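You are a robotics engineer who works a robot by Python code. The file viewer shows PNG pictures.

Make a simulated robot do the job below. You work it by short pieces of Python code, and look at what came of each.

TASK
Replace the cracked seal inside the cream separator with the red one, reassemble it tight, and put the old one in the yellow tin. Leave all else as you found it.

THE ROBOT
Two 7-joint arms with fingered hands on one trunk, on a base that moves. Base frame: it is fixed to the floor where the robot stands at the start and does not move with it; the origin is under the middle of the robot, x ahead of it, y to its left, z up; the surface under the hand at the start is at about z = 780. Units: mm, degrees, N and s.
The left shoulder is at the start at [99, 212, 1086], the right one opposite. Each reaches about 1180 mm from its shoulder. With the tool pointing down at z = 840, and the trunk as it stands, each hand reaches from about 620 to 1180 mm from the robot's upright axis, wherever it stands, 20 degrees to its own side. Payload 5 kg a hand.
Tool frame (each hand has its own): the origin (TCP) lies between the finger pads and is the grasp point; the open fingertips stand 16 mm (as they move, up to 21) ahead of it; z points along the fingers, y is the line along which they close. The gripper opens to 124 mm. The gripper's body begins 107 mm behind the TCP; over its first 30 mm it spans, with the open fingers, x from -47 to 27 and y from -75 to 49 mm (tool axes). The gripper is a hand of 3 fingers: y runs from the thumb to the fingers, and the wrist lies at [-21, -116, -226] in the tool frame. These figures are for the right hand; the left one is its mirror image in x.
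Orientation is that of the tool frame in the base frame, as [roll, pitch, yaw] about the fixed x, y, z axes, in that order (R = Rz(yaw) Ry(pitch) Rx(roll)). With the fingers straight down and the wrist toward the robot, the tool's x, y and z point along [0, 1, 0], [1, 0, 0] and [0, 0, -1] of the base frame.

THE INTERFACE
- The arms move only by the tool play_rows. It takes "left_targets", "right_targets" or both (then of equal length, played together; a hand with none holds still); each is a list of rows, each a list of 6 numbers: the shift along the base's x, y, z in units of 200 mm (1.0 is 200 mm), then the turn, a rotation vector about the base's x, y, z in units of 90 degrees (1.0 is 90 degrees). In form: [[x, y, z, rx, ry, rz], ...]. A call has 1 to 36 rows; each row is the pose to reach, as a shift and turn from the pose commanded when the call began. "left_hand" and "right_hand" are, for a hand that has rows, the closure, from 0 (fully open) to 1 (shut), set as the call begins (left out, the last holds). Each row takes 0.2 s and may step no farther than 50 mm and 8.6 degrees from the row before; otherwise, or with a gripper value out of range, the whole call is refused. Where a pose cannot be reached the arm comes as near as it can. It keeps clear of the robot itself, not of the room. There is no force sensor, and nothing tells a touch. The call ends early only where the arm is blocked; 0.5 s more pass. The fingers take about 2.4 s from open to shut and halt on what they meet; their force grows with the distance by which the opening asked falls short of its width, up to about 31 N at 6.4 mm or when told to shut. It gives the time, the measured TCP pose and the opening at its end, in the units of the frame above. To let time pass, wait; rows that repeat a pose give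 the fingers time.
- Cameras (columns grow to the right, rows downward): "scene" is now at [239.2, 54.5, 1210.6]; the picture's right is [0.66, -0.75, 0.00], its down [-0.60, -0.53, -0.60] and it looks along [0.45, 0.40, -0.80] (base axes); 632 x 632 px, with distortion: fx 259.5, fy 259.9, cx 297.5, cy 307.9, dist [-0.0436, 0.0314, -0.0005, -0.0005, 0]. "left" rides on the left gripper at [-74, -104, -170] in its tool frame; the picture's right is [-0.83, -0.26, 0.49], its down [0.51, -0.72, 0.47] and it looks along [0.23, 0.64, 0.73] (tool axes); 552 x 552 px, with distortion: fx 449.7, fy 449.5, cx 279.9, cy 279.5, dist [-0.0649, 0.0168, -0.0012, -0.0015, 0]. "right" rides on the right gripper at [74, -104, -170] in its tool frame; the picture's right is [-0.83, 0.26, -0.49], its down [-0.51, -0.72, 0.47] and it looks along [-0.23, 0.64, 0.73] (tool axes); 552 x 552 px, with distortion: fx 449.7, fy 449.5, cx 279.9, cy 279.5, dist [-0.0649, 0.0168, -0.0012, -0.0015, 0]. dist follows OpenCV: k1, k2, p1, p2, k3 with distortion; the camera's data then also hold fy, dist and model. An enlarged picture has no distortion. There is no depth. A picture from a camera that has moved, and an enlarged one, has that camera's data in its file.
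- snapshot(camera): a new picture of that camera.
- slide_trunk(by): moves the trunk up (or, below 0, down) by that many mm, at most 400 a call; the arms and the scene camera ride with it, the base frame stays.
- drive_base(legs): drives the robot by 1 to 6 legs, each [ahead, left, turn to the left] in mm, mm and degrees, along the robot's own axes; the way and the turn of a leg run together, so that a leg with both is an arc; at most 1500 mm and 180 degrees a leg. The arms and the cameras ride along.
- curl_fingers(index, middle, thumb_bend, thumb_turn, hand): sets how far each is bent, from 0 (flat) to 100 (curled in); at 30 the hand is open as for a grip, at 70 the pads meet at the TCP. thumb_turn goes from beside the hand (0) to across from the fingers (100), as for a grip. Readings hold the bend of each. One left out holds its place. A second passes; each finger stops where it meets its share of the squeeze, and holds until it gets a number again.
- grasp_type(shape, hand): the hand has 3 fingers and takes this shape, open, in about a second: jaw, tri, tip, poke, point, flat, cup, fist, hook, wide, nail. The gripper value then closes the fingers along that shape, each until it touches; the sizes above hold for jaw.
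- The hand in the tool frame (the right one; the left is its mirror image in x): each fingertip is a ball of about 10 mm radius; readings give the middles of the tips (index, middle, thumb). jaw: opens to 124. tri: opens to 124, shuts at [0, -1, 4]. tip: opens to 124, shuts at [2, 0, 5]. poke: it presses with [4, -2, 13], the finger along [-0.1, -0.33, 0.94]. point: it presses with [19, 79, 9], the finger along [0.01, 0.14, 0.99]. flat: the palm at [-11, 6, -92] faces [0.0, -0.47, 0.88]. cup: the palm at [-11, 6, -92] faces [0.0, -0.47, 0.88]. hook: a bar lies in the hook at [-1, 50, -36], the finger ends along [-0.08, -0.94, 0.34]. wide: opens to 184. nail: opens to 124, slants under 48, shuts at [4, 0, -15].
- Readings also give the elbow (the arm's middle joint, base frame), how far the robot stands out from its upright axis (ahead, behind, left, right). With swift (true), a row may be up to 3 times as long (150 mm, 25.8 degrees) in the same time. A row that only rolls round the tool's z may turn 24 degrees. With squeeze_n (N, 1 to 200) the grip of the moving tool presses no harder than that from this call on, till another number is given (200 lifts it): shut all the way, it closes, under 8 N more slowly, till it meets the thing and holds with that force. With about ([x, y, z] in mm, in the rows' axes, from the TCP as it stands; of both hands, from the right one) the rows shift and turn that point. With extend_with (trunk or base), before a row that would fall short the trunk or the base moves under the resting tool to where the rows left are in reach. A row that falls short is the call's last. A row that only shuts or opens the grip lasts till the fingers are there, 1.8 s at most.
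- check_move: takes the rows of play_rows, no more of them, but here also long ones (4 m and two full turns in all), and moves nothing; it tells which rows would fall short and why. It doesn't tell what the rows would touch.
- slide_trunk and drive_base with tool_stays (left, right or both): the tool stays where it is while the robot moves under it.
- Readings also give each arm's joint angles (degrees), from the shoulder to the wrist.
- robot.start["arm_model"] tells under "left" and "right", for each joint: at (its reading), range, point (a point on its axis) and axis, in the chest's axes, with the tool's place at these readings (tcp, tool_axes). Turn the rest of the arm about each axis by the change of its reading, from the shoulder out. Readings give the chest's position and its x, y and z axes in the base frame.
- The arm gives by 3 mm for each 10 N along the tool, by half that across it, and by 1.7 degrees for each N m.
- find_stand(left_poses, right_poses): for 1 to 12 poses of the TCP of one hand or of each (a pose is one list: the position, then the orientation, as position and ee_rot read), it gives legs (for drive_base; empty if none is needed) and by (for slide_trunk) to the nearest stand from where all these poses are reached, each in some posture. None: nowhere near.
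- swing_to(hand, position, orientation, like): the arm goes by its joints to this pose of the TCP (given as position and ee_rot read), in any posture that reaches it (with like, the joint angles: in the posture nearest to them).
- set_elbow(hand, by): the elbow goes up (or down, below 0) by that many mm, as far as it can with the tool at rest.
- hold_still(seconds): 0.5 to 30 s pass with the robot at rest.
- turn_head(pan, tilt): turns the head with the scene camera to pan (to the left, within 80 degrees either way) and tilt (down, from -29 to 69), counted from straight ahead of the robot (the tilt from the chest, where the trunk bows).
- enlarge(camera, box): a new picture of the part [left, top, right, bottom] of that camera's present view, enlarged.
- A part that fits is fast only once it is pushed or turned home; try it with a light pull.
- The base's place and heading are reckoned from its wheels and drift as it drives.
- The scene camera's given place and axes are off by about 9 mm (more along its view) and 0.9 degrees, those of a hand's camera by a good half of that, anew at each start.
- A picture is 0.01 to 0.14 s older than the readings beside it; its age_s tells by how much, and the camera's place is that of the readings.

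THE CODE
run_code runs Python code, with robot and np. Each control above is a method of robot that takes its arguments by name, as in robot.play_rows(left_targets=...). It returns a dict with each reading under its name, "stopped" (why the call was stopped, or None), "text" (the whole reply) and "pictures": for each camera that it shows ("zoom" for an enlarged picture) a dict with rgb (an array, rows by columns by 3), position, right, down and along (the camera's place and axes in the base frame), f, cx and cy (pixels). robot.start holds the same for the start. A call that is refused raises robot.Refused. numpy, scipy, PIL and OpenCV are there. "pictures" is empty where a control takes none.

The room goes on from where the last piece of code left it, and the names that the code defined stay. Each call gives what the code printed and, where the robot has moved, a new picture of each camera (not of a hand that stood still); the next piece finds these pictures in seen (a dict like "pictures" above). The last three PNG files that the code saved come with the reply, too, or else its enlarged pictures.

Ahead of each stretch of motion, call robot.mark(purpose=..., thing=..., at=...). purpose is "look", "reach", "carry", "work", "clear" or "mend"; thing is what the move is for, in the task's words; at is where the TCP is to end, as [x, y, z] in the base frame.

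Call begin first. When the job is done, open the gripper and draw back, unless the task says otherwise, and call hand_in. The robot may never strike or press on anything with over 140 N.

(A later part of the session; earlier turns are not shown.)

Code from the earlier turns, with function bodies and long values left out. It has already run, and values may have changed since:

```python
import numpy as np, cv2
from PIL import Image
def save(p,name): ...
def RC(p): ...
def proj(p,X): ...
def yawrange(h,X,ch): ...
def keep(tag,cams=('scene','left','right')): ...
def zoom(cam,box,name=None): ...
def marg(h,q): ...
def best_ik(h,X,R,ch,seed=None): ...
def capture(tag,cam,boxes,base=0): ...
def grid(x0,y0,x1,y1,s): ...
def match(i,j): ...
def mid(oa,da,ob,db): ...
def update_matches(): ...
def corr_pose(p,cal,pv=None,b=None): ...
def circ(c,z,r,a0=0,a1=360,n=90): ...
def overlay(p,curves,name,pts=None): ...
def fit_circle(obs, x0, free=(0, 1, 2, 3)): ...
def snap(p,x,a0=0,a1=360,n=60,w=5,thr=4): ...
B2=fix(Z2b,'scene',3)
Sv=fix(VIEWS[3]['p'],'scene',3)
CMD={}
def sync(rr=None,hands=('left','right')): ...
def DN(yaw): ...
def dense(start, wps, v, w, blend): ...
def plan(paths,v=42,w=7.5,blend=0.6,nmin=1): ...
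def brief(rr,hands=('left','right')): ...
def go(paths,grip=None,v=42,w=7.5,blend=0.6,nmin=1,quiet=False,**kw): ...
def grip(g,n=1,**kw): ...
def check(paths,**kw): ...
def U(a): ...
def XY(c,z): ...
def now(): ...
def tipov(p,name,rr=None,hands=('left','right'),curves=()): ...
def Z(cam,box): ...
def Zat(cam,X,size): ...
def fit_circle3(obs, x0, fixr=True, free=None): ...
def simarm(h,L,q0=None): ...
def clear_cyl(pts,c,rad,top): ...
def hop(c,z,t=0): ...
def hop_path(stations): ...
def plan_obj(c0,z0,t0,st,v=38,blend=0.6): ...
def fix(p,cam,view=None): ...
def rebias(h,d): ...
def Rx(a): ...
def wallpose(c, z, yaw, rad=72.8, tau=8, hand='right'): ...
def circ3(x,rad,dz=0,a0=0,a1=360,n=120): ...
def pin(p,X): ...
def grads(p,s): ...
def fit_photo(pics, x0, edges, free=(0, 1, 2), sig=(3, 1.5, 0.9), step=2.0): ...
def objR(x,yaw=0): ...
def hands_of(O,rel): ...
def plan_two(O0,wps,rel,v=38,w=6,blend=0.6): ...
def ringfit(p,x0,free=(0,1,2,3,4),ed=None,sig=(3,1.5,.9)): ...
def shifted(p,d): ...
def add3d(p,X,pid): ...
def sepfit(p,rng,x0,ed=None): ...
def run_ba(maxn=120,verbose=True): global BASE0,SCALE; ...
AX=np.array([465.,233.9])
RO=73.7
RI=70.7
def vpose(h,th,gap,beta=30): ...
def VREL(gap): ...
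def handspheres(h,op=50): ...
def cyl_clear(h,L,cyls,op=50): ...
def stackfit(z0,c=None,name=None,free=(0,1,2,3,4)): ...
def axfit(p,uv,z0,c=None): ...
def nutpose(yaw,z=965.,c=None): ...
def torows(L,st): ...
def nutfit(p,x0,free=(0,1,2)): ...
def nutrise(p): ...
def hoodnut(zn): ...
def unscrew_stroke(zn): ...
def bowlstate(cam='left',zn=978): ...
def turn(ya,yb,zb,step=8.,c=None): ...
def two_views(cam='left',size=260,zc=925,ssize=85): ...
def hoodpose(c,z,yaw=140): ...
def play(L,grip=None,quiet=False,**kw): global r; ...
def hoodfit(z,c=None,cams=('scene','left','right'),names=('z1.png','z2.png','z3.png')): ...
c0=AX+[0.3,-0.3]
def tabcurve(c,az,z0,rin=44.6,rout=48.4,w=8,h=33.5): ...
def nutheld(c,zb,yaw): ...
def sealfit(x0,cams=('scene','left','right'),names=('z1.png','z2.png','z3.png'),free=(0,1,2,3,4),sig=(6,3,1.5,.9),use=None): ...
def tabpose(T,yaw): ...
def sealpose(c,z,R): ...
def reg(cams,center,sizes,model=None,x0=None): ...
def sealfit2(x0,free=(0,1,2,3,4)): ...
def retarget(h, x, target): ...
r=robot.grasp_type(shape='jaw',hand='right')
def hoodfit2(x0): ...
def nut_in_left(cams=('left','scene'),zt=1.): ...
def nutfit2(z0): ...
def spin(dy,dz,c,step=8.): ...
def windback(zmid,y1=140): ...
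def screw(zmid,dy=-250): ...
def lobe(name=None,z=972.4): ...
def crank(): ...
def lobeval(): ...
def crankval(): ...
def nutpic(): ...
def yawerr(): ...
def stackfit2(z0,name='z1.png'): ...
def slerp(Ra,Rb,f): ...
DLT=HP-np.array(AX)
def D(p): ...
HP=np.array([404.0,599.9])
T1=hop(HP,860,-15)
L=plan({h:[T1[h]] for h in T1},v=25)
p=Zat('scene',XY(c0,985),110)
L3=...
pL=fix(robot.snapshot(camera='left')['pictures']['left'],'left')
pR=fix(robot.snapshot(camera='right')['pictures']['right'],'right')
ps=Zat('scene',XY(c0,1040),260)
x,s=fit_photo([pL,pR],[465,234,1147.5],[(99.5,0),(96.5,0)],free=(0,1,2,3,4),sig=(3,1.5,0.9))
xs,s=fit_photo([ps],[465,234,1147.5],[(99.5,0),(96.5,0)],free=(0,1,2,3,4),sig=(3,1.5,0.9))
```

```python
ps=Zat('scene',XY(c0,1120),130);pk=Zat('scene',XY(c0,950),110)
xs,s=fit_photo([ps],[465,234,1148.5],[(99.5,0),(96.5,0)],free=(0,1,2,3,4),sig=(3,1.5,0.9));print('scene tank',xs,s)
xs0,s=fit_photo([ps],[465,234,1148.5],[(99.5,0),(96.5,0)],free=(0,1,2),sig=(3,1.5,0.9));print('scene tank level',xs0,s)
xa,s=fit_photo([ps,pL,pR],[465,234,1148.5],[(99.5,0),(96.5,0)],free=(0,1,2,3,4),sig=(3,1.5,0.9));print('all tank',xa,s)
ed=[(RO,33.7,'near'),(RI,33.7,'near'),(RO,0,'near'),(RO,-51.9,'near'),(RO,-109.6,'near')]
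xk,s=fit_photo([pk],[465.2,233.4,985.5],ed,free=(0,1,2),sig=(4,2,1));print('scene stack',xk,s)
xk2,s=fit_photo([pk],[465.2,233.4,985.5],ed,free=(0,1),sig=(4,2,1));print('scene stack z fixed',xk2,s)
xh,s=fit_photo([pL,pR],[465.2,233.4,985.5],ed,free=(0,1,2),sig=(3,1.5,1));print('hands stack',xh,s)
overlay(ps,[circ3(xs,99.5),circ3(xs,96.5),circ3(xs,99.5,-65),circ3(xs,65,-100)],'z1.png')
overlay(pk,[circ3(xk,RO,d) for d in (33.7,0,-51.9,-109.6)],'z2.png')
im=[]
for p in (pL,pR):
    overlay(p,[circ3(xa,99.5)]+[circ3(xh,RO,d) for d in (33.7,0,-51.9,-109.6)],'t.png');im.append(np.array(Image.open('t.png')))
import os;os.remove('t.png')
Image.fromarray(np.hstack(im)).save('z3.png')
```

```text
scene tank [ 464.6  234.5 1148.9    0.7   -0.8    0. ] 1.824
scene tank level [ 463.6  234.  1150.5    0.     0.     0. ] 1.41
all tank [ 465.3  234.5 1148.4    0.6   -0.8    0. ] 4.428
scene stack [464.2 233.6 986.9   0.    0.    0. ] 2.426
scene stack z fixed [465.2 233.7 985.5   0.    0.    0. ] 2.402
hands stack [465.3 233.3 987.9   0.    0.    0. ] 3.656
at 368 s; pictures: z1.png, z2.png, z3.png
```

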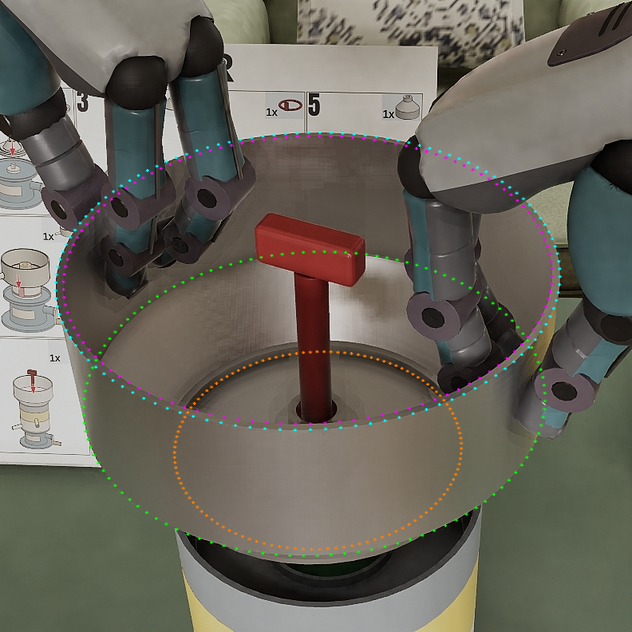

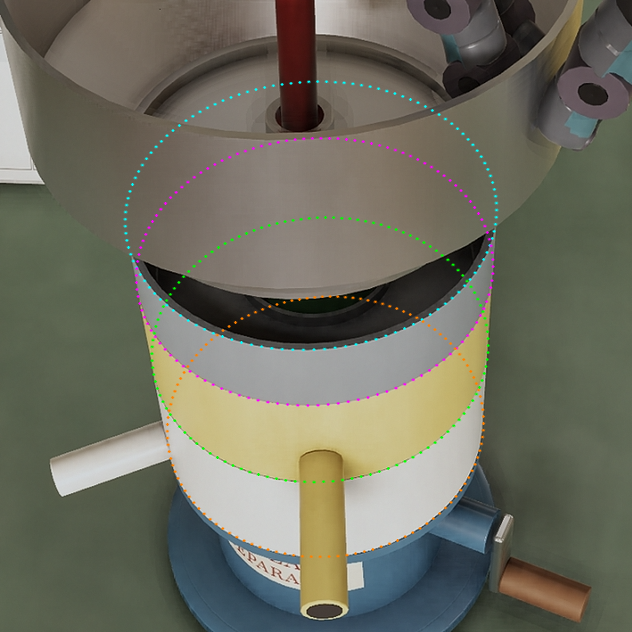

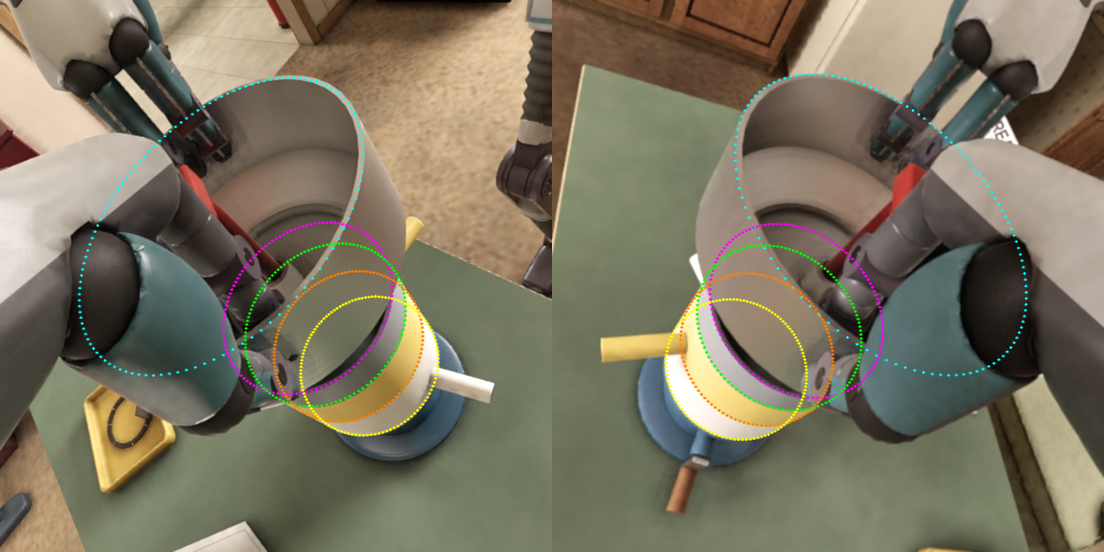

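```python
ct=np.array(AX)+[0.6,-1.7]
L4=plan_obj(AX,1122,0,[(ct,1104,0,10),(ct,1090.5,0,4.5)],v=10)
robot.mark(purpose='carry',thing='tank of the cream separator',at=[float(v) for v in L4['right'][-1][0]])
play(L4)
def tankfit(z,name=None):
    pL=fix(robot.snapshot(camera='left')['pictures']['left'],'left');pR=fix(robot.snapshot(camera='right')['pictures']['right'],'right')
    ps=Zat('scene',XY(c0,z-25),130)
    xs,s=fit_photo([ps],[465,234,z],[(99.5,0),(96.5,0)],free=(0,1,2,3,4),sig=(3,1.5,0.9));print('scene tank',xs,s)
    xa,s=fit_photo([ps,pL,pR],[465,234,z],[(99.5,0),(96.5,0)],free=(0,1,2,3,4),sig=(3,1.5,0.9));print('all tank',xa,s)
    if name: overlay(ps,[circ3(xs,99.5),circ3(xs,96.5)],name)
    return xs,xa
tankfit(1118.5,'z1.png')
pk=Zat('scene',XY(c0,950),110);save(pk,'z2.png')
xk2,s=fit_photo([pk],[465.2,233.4,985.5],ed[2:],free=(0,1),sig=(4,2,1));print('scene stack z fixed',xk2,s)
```

```text
left [ 513.1  316.6 1093.1] [179.6  -0.2 -29.9] err [-1.8 -1.   2.6] [-0.4  0.   0.1] open 0.0 q [118  44 -97  94 131 -76 -76] elb [ 272  719 1336]
right [ 417.3  147.1 1092.7] [179.4   0.  150.1] err [1.  0.3 2.2] [ 0.5 -0.3  0.1] open 0.0 q [ 83  47 -54 127  75 -76  12] elb [ 221 -345 1148]
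scene tank [ 464.8  232.3 1118.6   -0.1   -0.1    0. ] 1.853
all tank [ 465.6  232.5 1117.7   -0.3    0.1    0. ] 4.394
scene stack z fixed [464.9 233.8 985.5   0.    0.    0. ] 1.188
at 369 s; pictures: scene, right, left, z1.png, z2.png
```

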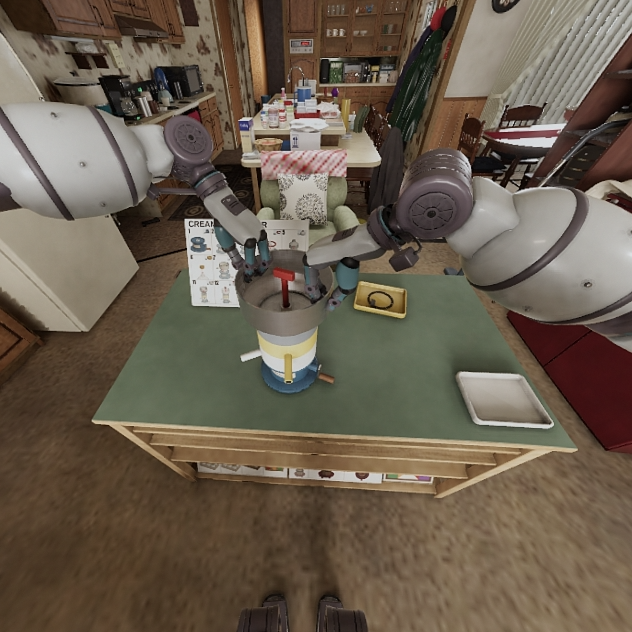

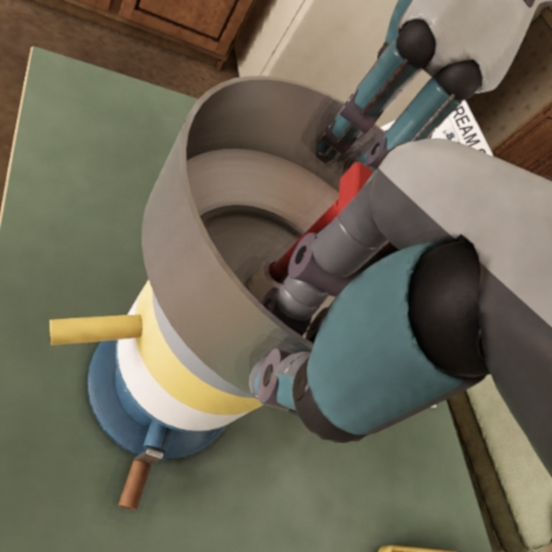

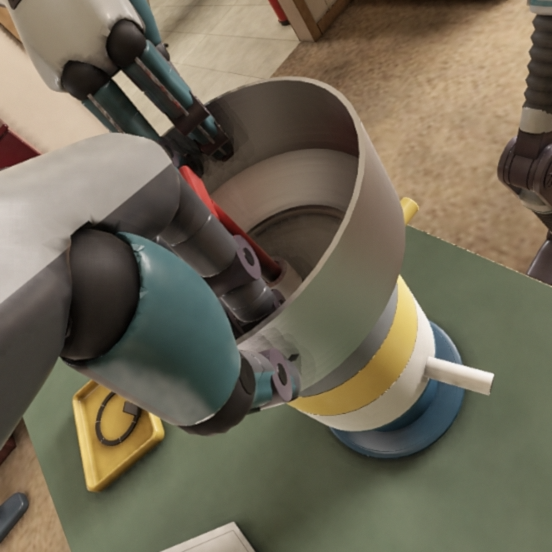

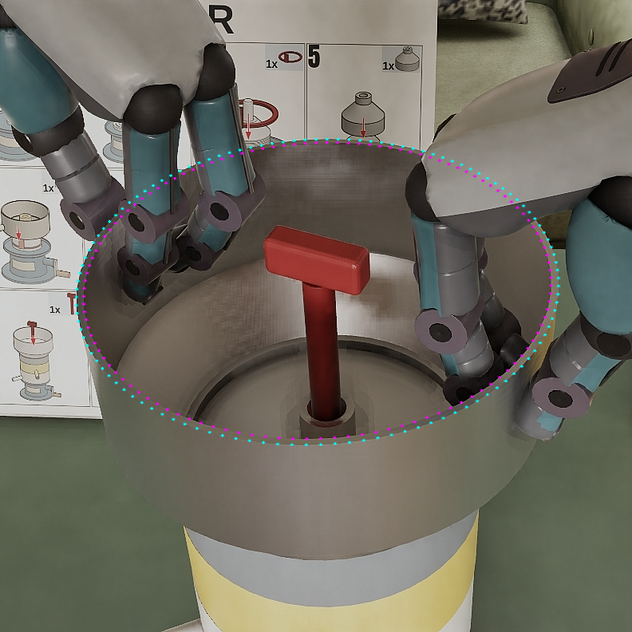

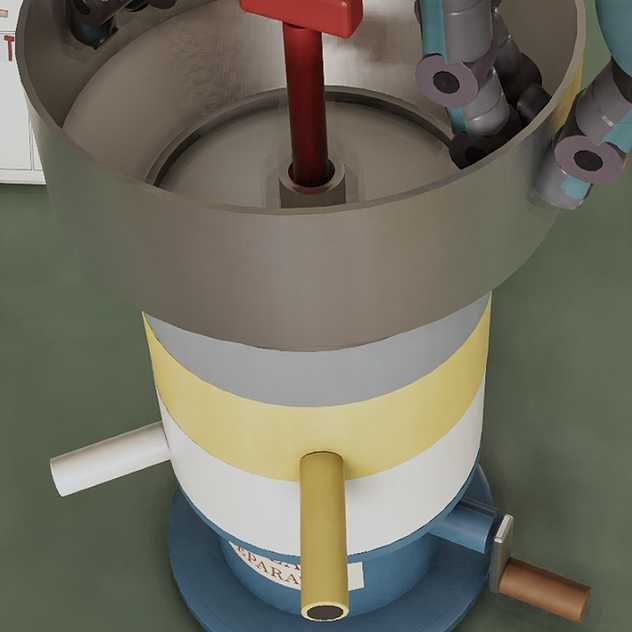

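```python
up=hop(ct,1160,0)
endR=(np.array([350,-30,1150.]),DN(140));endL=(np.array([430,520,1150.]),DN(-20))
pr=[up['right']+(25,),(np.array([390,90,1175.]),DN(147)),endR]
pl=[up['left']+(25,),(np.array([510,385,1175.]),DN(-27)),endL]
check({'left':pl,'right':pr})
L5=plan({'left':pl,'right':pr})
for k in range(len(L5['left'])): print(k,L5['left'][k][0].round(),L5['right'][k][0].round())
```

```text
10 rows: every row is in reach
left fingertips at the last pose, as now bent (base frame): [[419.0, 517.0, 1145.0], [442.0, 508.0, 1145.0], [432.0, 530.0, 1147.0]]
right fingertips at the last pose, as now bent (base frame): [[348.0, -17.0, 1145.0], [369.0, -34.0, 1146.0], [344.0, -34.0, 1148.0]]
0 [ 515.  318. 1097.] [ 416.  147. 1096.]
1 [ 515.  318. 1117.] [ 416.  147. 1114.]
2 [ 515.  319. 1142.] [ 416.  146. 1137.]
3 [ 514.  335. 1161.] [ 413.  139. 1157.]
4 [ 509.  371. 1170.] [ 401.  113. 1168.]
5 [ 495.  410. 1170.] [ 387.   78. 1171.]
6 [ 474.  446. 1164.] [ 374.   43. 1165.]
7 [ 453.  482. 1157.] [ 363.    8. 1158.]
8 [ 436.  511. 1152.] [ 353.  -21. 1152.]
9 [ 430.  520. 1150.] [ 350.  -30. 1150.]
at 369 s; pictures: scene
```

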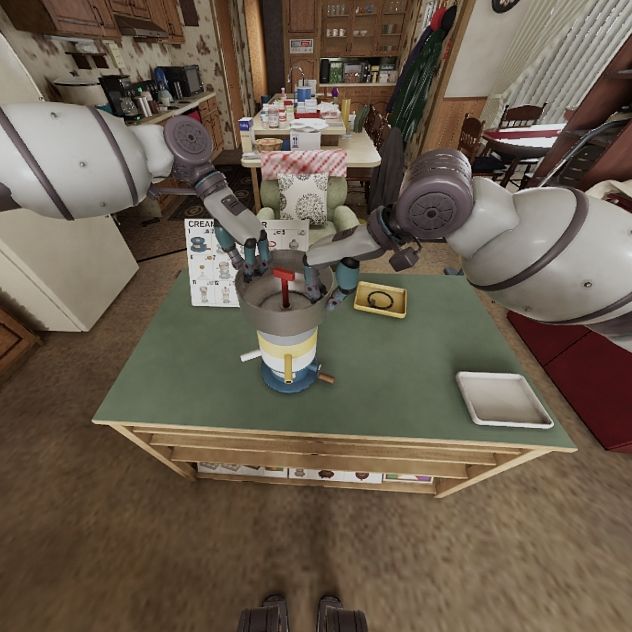

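```python
robot.mark(purpose='clear',thing='tank of the cream separator',at=[float(v) for v in endR[0]])
grip({'left':0.6,'right':0.6})
assert r['left_opening']>35 and r['right_opening']>35
go({'left':[up['left']],'right':[up['right']]},v=28,quiet=True)
go({'left':pl[1:],'right':pr[1:]},grip={'left':0,'right':0},v=32)
ps=Zat('scene',XY(c0,1093),130)
xs,s=fit_photo([ps],[465,233,1118.5],[(99.5,0),(96.5,0)],free=(0,1,2,3,4),sig=(3,1.5,0.9));print('scene tank',xs,s)
save(ps,'z1.png')
pk=Zat('scene',XY(c0,920),110);save(pk,'z2.png')
xk2,s=fit_photo([pk],[465.2,233.4,985.5],ed[2:],free=(0,1),sig=(4,2,1));print('scene stack z fixed',xk2,s)
save(Z('scene',[340,260,420,340]),'z3.png')
```

```text
left [ 512.9  317.3 1089.8] [179.9  -0.1 -29.9] err [-2.  -0.3 -0.7] [-0.1 -0.   0.1] open 50.2 q [118  44 -97  94 130 -76 -76] elb [ 272  720 1332]
right [ 416.4  146.6 1091.5] [179.7  -0.2 150. ] err [ 0.1 -0.2  1. ] [ 0.4  0.  -0. ] open 47.8 q [ 83  47 -54 128  75 -76  12] elb [ 219 -347 1148]
left [ 428.1  520.8 1149.5] [179.8  -0.4 -20. ] err [-1.9  0.8 -0.5] [-0.3 -0.3 -0. ] open 123.2 q [125  70 -96 104 132 -84 -76] elb [ 107  846 1337]
right [ 349.9  -28.2 1150.1] [179.6  -0.1 139.8] err [-0.1  1.8  0.1] [ 0.4 -0.2 -0.2] open 117.7 q [ 78  76 -40 136  92 -70   9] elb [  43 -471 1240]
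scene tank [ 464.7  232.3 1118.7   -0.    -0.1    0. ] 2.121
scene stack z fixed [464.8 233.8 985.5   0.    0.    0. ] 1.196
at 378 s; pictures: scene, right, left, z1.png, z2.png, z3.png
```

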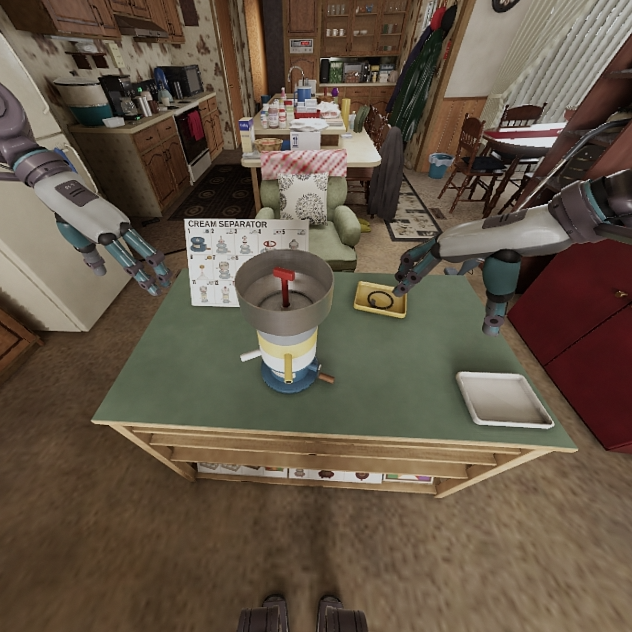

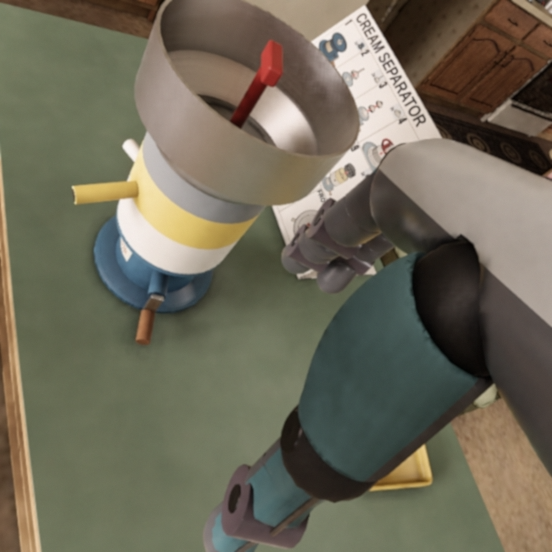

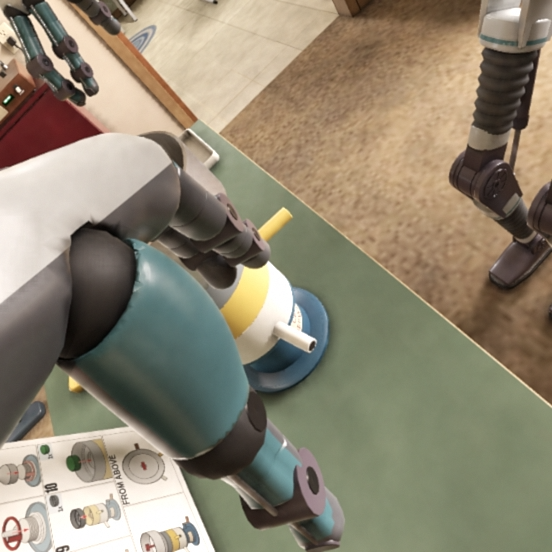

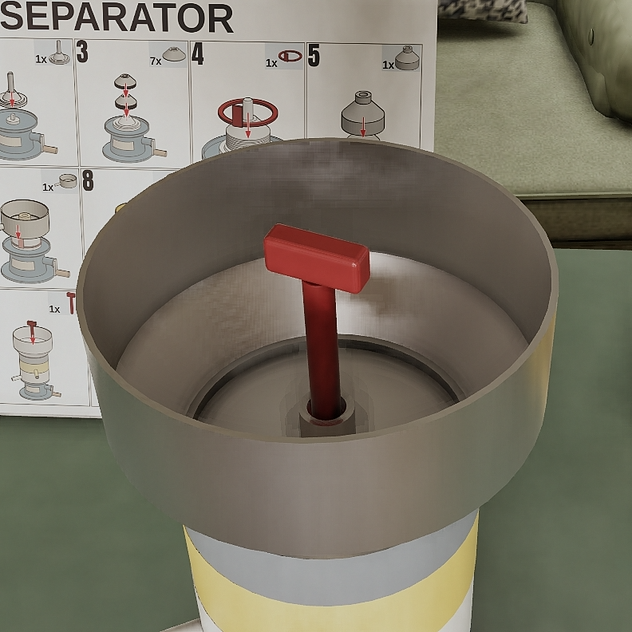

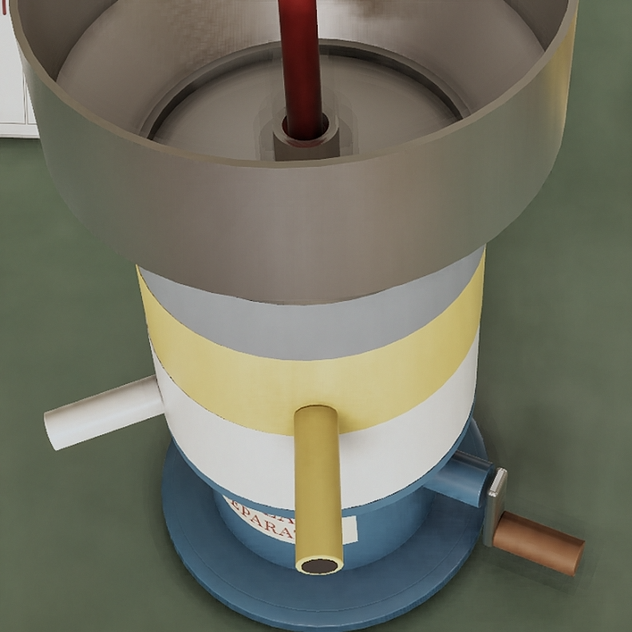

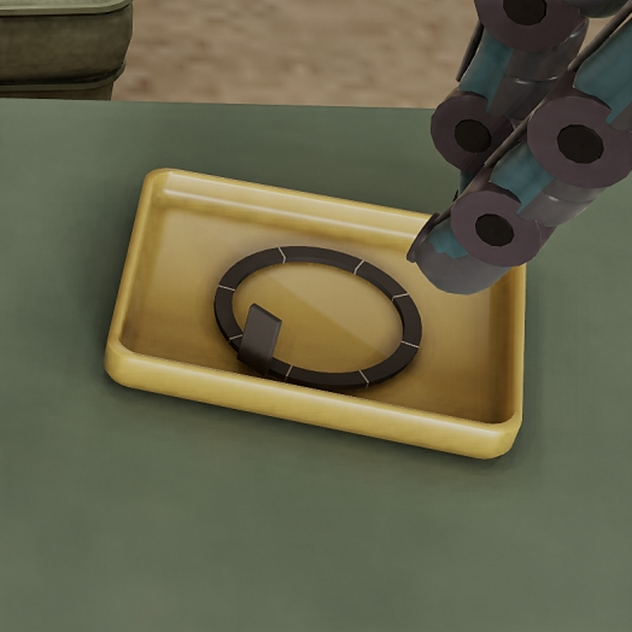

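```python
def redpts(p):
    im=p['rgb'].astype(float);m=(im[...,0]>1.9*im[...,1])&(im[...,0]>1.9*im[...,2])&(im[...,0]>45)
    return m
pics=[(k,v) for k,v in list(globals().items()) if isinstance(v,dict) and 'rgb' in v and 'position' in v]
for k,v in pics: print(k,np.round(v['position']),round(v['f']))
pr_=Zat('right',XY(c0,1060),260)
save(pr_,'z1.png')
ps=Zat('scene',XY(c0,1095),70)
overlay(ps,[np.array([[464.7,232.3,z] for z in np.arange(1030,1150,3)])],'z2.png')
overlay(pr_,[np.array([[464.7,232.3,z] for z in np.arange(1030,1150,3)])],'z1.png')
```

```text
S0 [ 239.   54. 1211.] 260
L0 [ 401.  468. 1107.] 450
R0 [ 544.   73. 1189.] 450
zb [ 239.   54. 1211.] 1017
zs [ 239.   54. 1211.] 1240
zA [ 239.   54. 1211.] 477
Z1a [ 172.   55. 1437.] 1160
Z1b [ 172.   55. 1437.] 1604
Z1c [ 172.   55. 1437.] 1534
Z2a [  52.  198. 1449.] 1361
Z2b [  52.  198. 1449.] 1478
Z2c [ 397.  269. 1398.] 863
B1 [ 176.   57. 1432.] 1534
B2 [  57.  197. 1445.] 1478
S0f [ 243.   56. 1205.] 260
zbf [ 243.   56. 1205.] 1017
zAf [ 243.   56. 1205.] 477
zsf [ 241.   55. 1207.] 1240
Sv [  57.  197. 1445.] 260
Su [ 176.   57. 1432.] 260
Lv [ 250.  664. 1318.] 450
Lu [ 399.  467. 1317.] 450
Ru [ 550.   73. 1399.] 450
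Rv [ 400.  269. 1400.] 450
Z3 [  52.  198. 1449.] 2662
Z4 [  52.  198. 1449.] 2022
Z5 [ 250.  664. 1318.] 1743
Q1 [  55.  198. 1446.] 1254
Q2 [ 354.  182. 1259.] 864
Q3 [  55.  197. 1446.] 1338
Q4 [ 354.  182. 1259.] 1182
Q5 [ 385.  548. 1254.] 1102
T2 [  55.  197. 1446.] 2135
T3 [ 354.  182. 1259.] 2232
G1 [  54.  198. 1446.] 955
G2 [ 296.   87. 1166.] 714
ps [  55.  198. 1444.] 1253
p [ 300.   94. 1295.] 450
G3 [ 507.  462. 1170.] 755
G1b [  54.  197. 1447.] 1254
G2b [ 294.   86. 1150.] 598
G3b [ 505.  462. 1155.] 625
B1_ [  54.  198. 1446.] 1813
BW [  53.  198. 1446.] 2335
BN [  53.  198. 1446.] 3571
Z3f [  54.  197. 1446.] 2662
N1 [  55.  198. 1445.] 1631
N2 [ 597.  270. 1182.] 1008
N3 [  54.  198. 1446.] 2335
NA [ 501.  362. 1143.] 2047
NB [ 272.  286. 1208.] 2047
N4 [  56.  198. 1443.] 3571
H1 [  54.  198. 1446.] 3261
H2 [ 484.   50. 1083.] 922
H3 [ 394.  500. 1132.] 2433
D1 [  54.  198. 1446.] 2922
D2 [ 394.  500. 1132.] 1413
RS [ 486.   50. 1023.] 430
Z4f [  54.  197. 1446.] 2022
NC [ 316.  183. 1132.] 1700
NP0 [375. 413. 971.] 2047
NP1 [376. 412. 992.] 2047
RA [ 401.  -61. 1148.] 2997
RB [ 401.  -62. 1148.] 2997
pL [ 500.  453. 1296.] 450
pR [ 300.   94. 1295.] 450
pk [  55.  198. 1444.] 1480
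at 381 s; pictures: z2.png, z1.png
```

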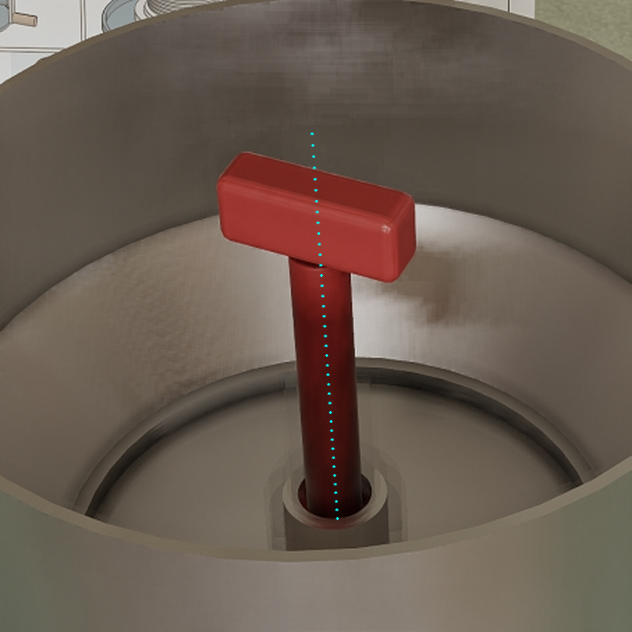

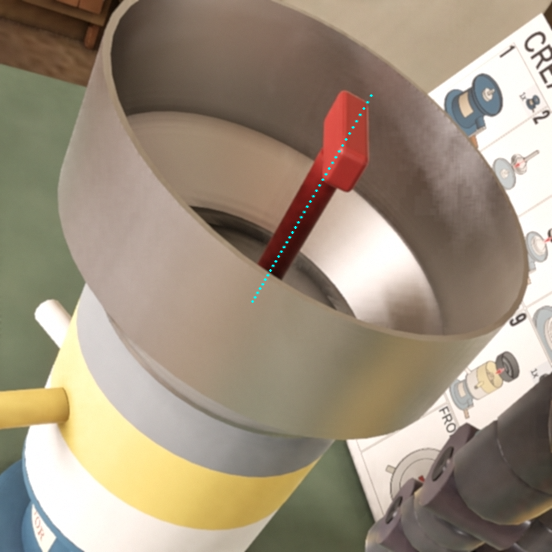

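```python
def rewarp(src,dst,depth_pt):
    # view of src warped into dst through the plane at depth_pt facing the camera
    n=np.array(dst['along']);H,W=dst['rgb'].shape[:2];uu,vv=np.meshgrid(np.arange(W),np.arange(H))
    d=np.stack([(uu-dst['cx'])/dst['f'],(vv-dst['cy'])/dst['f'],np.ones_like(uu,float)],-1)@RC(dst).T
    t=((np.array(depth_pt)-dst['position'])@n)/(d@n);X=np.array(dst['position'])+d*t[...,None]
    u=proj(src,X.reshape(-1,3)).reshape(H,W,2).astype(np.float32)
    return cv2.remap(np.ascontiguousarray(src['rgb']),u[...,0],u[...,1],cv2.INTER_CUBIC)
now=Zat('scene',XY(c0,990),170)
Image.fromarray(np.hstack([rewarp(B2,now,XY(c0,1000)),now['rgb']])).save('z1.png')
nw=fix(robot.snapshot(camera='scene')['pictures']['scene'],'scene')
Image.fromarray(np.hstack([Sv['rgb'],nw['rgb']])).save('z2.png')
```

```text
at 384 s; pictures: z1.png, z2.png
```

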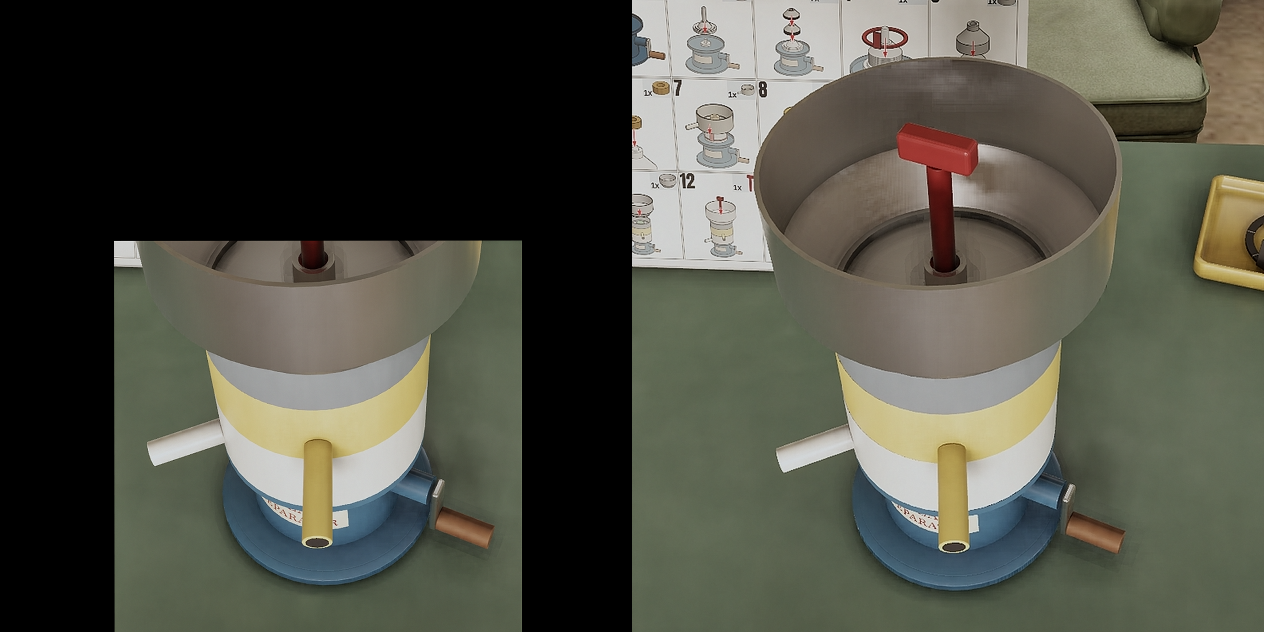

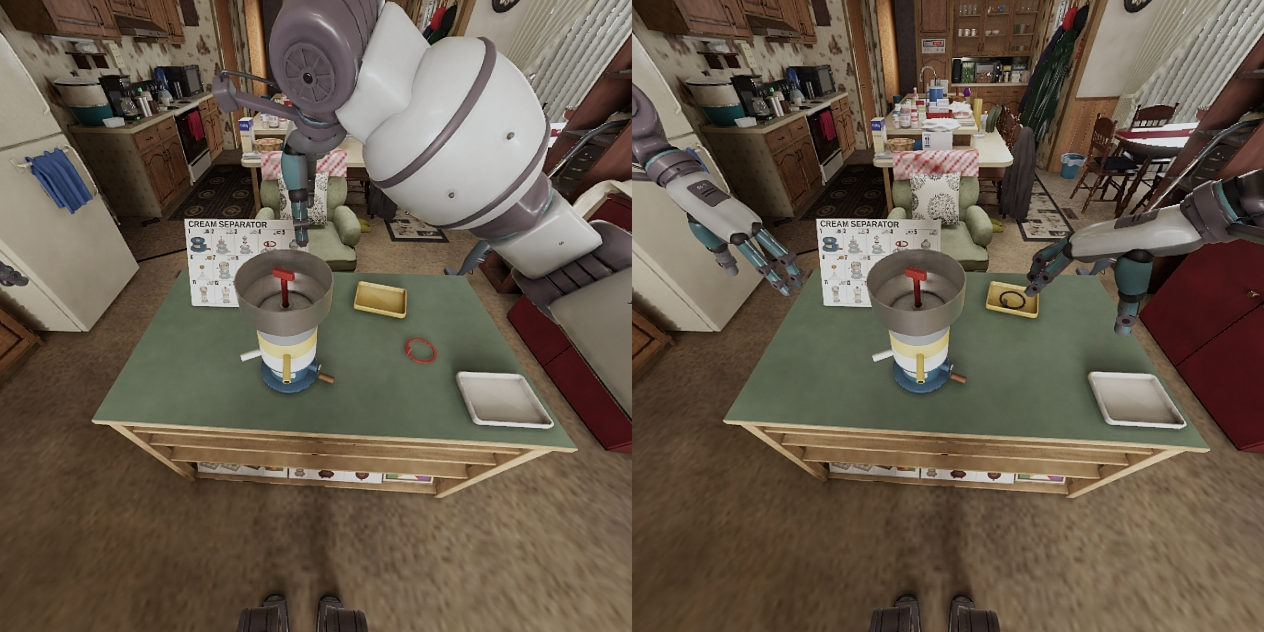

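Request:
hand_in()

```text
Handed in.
```

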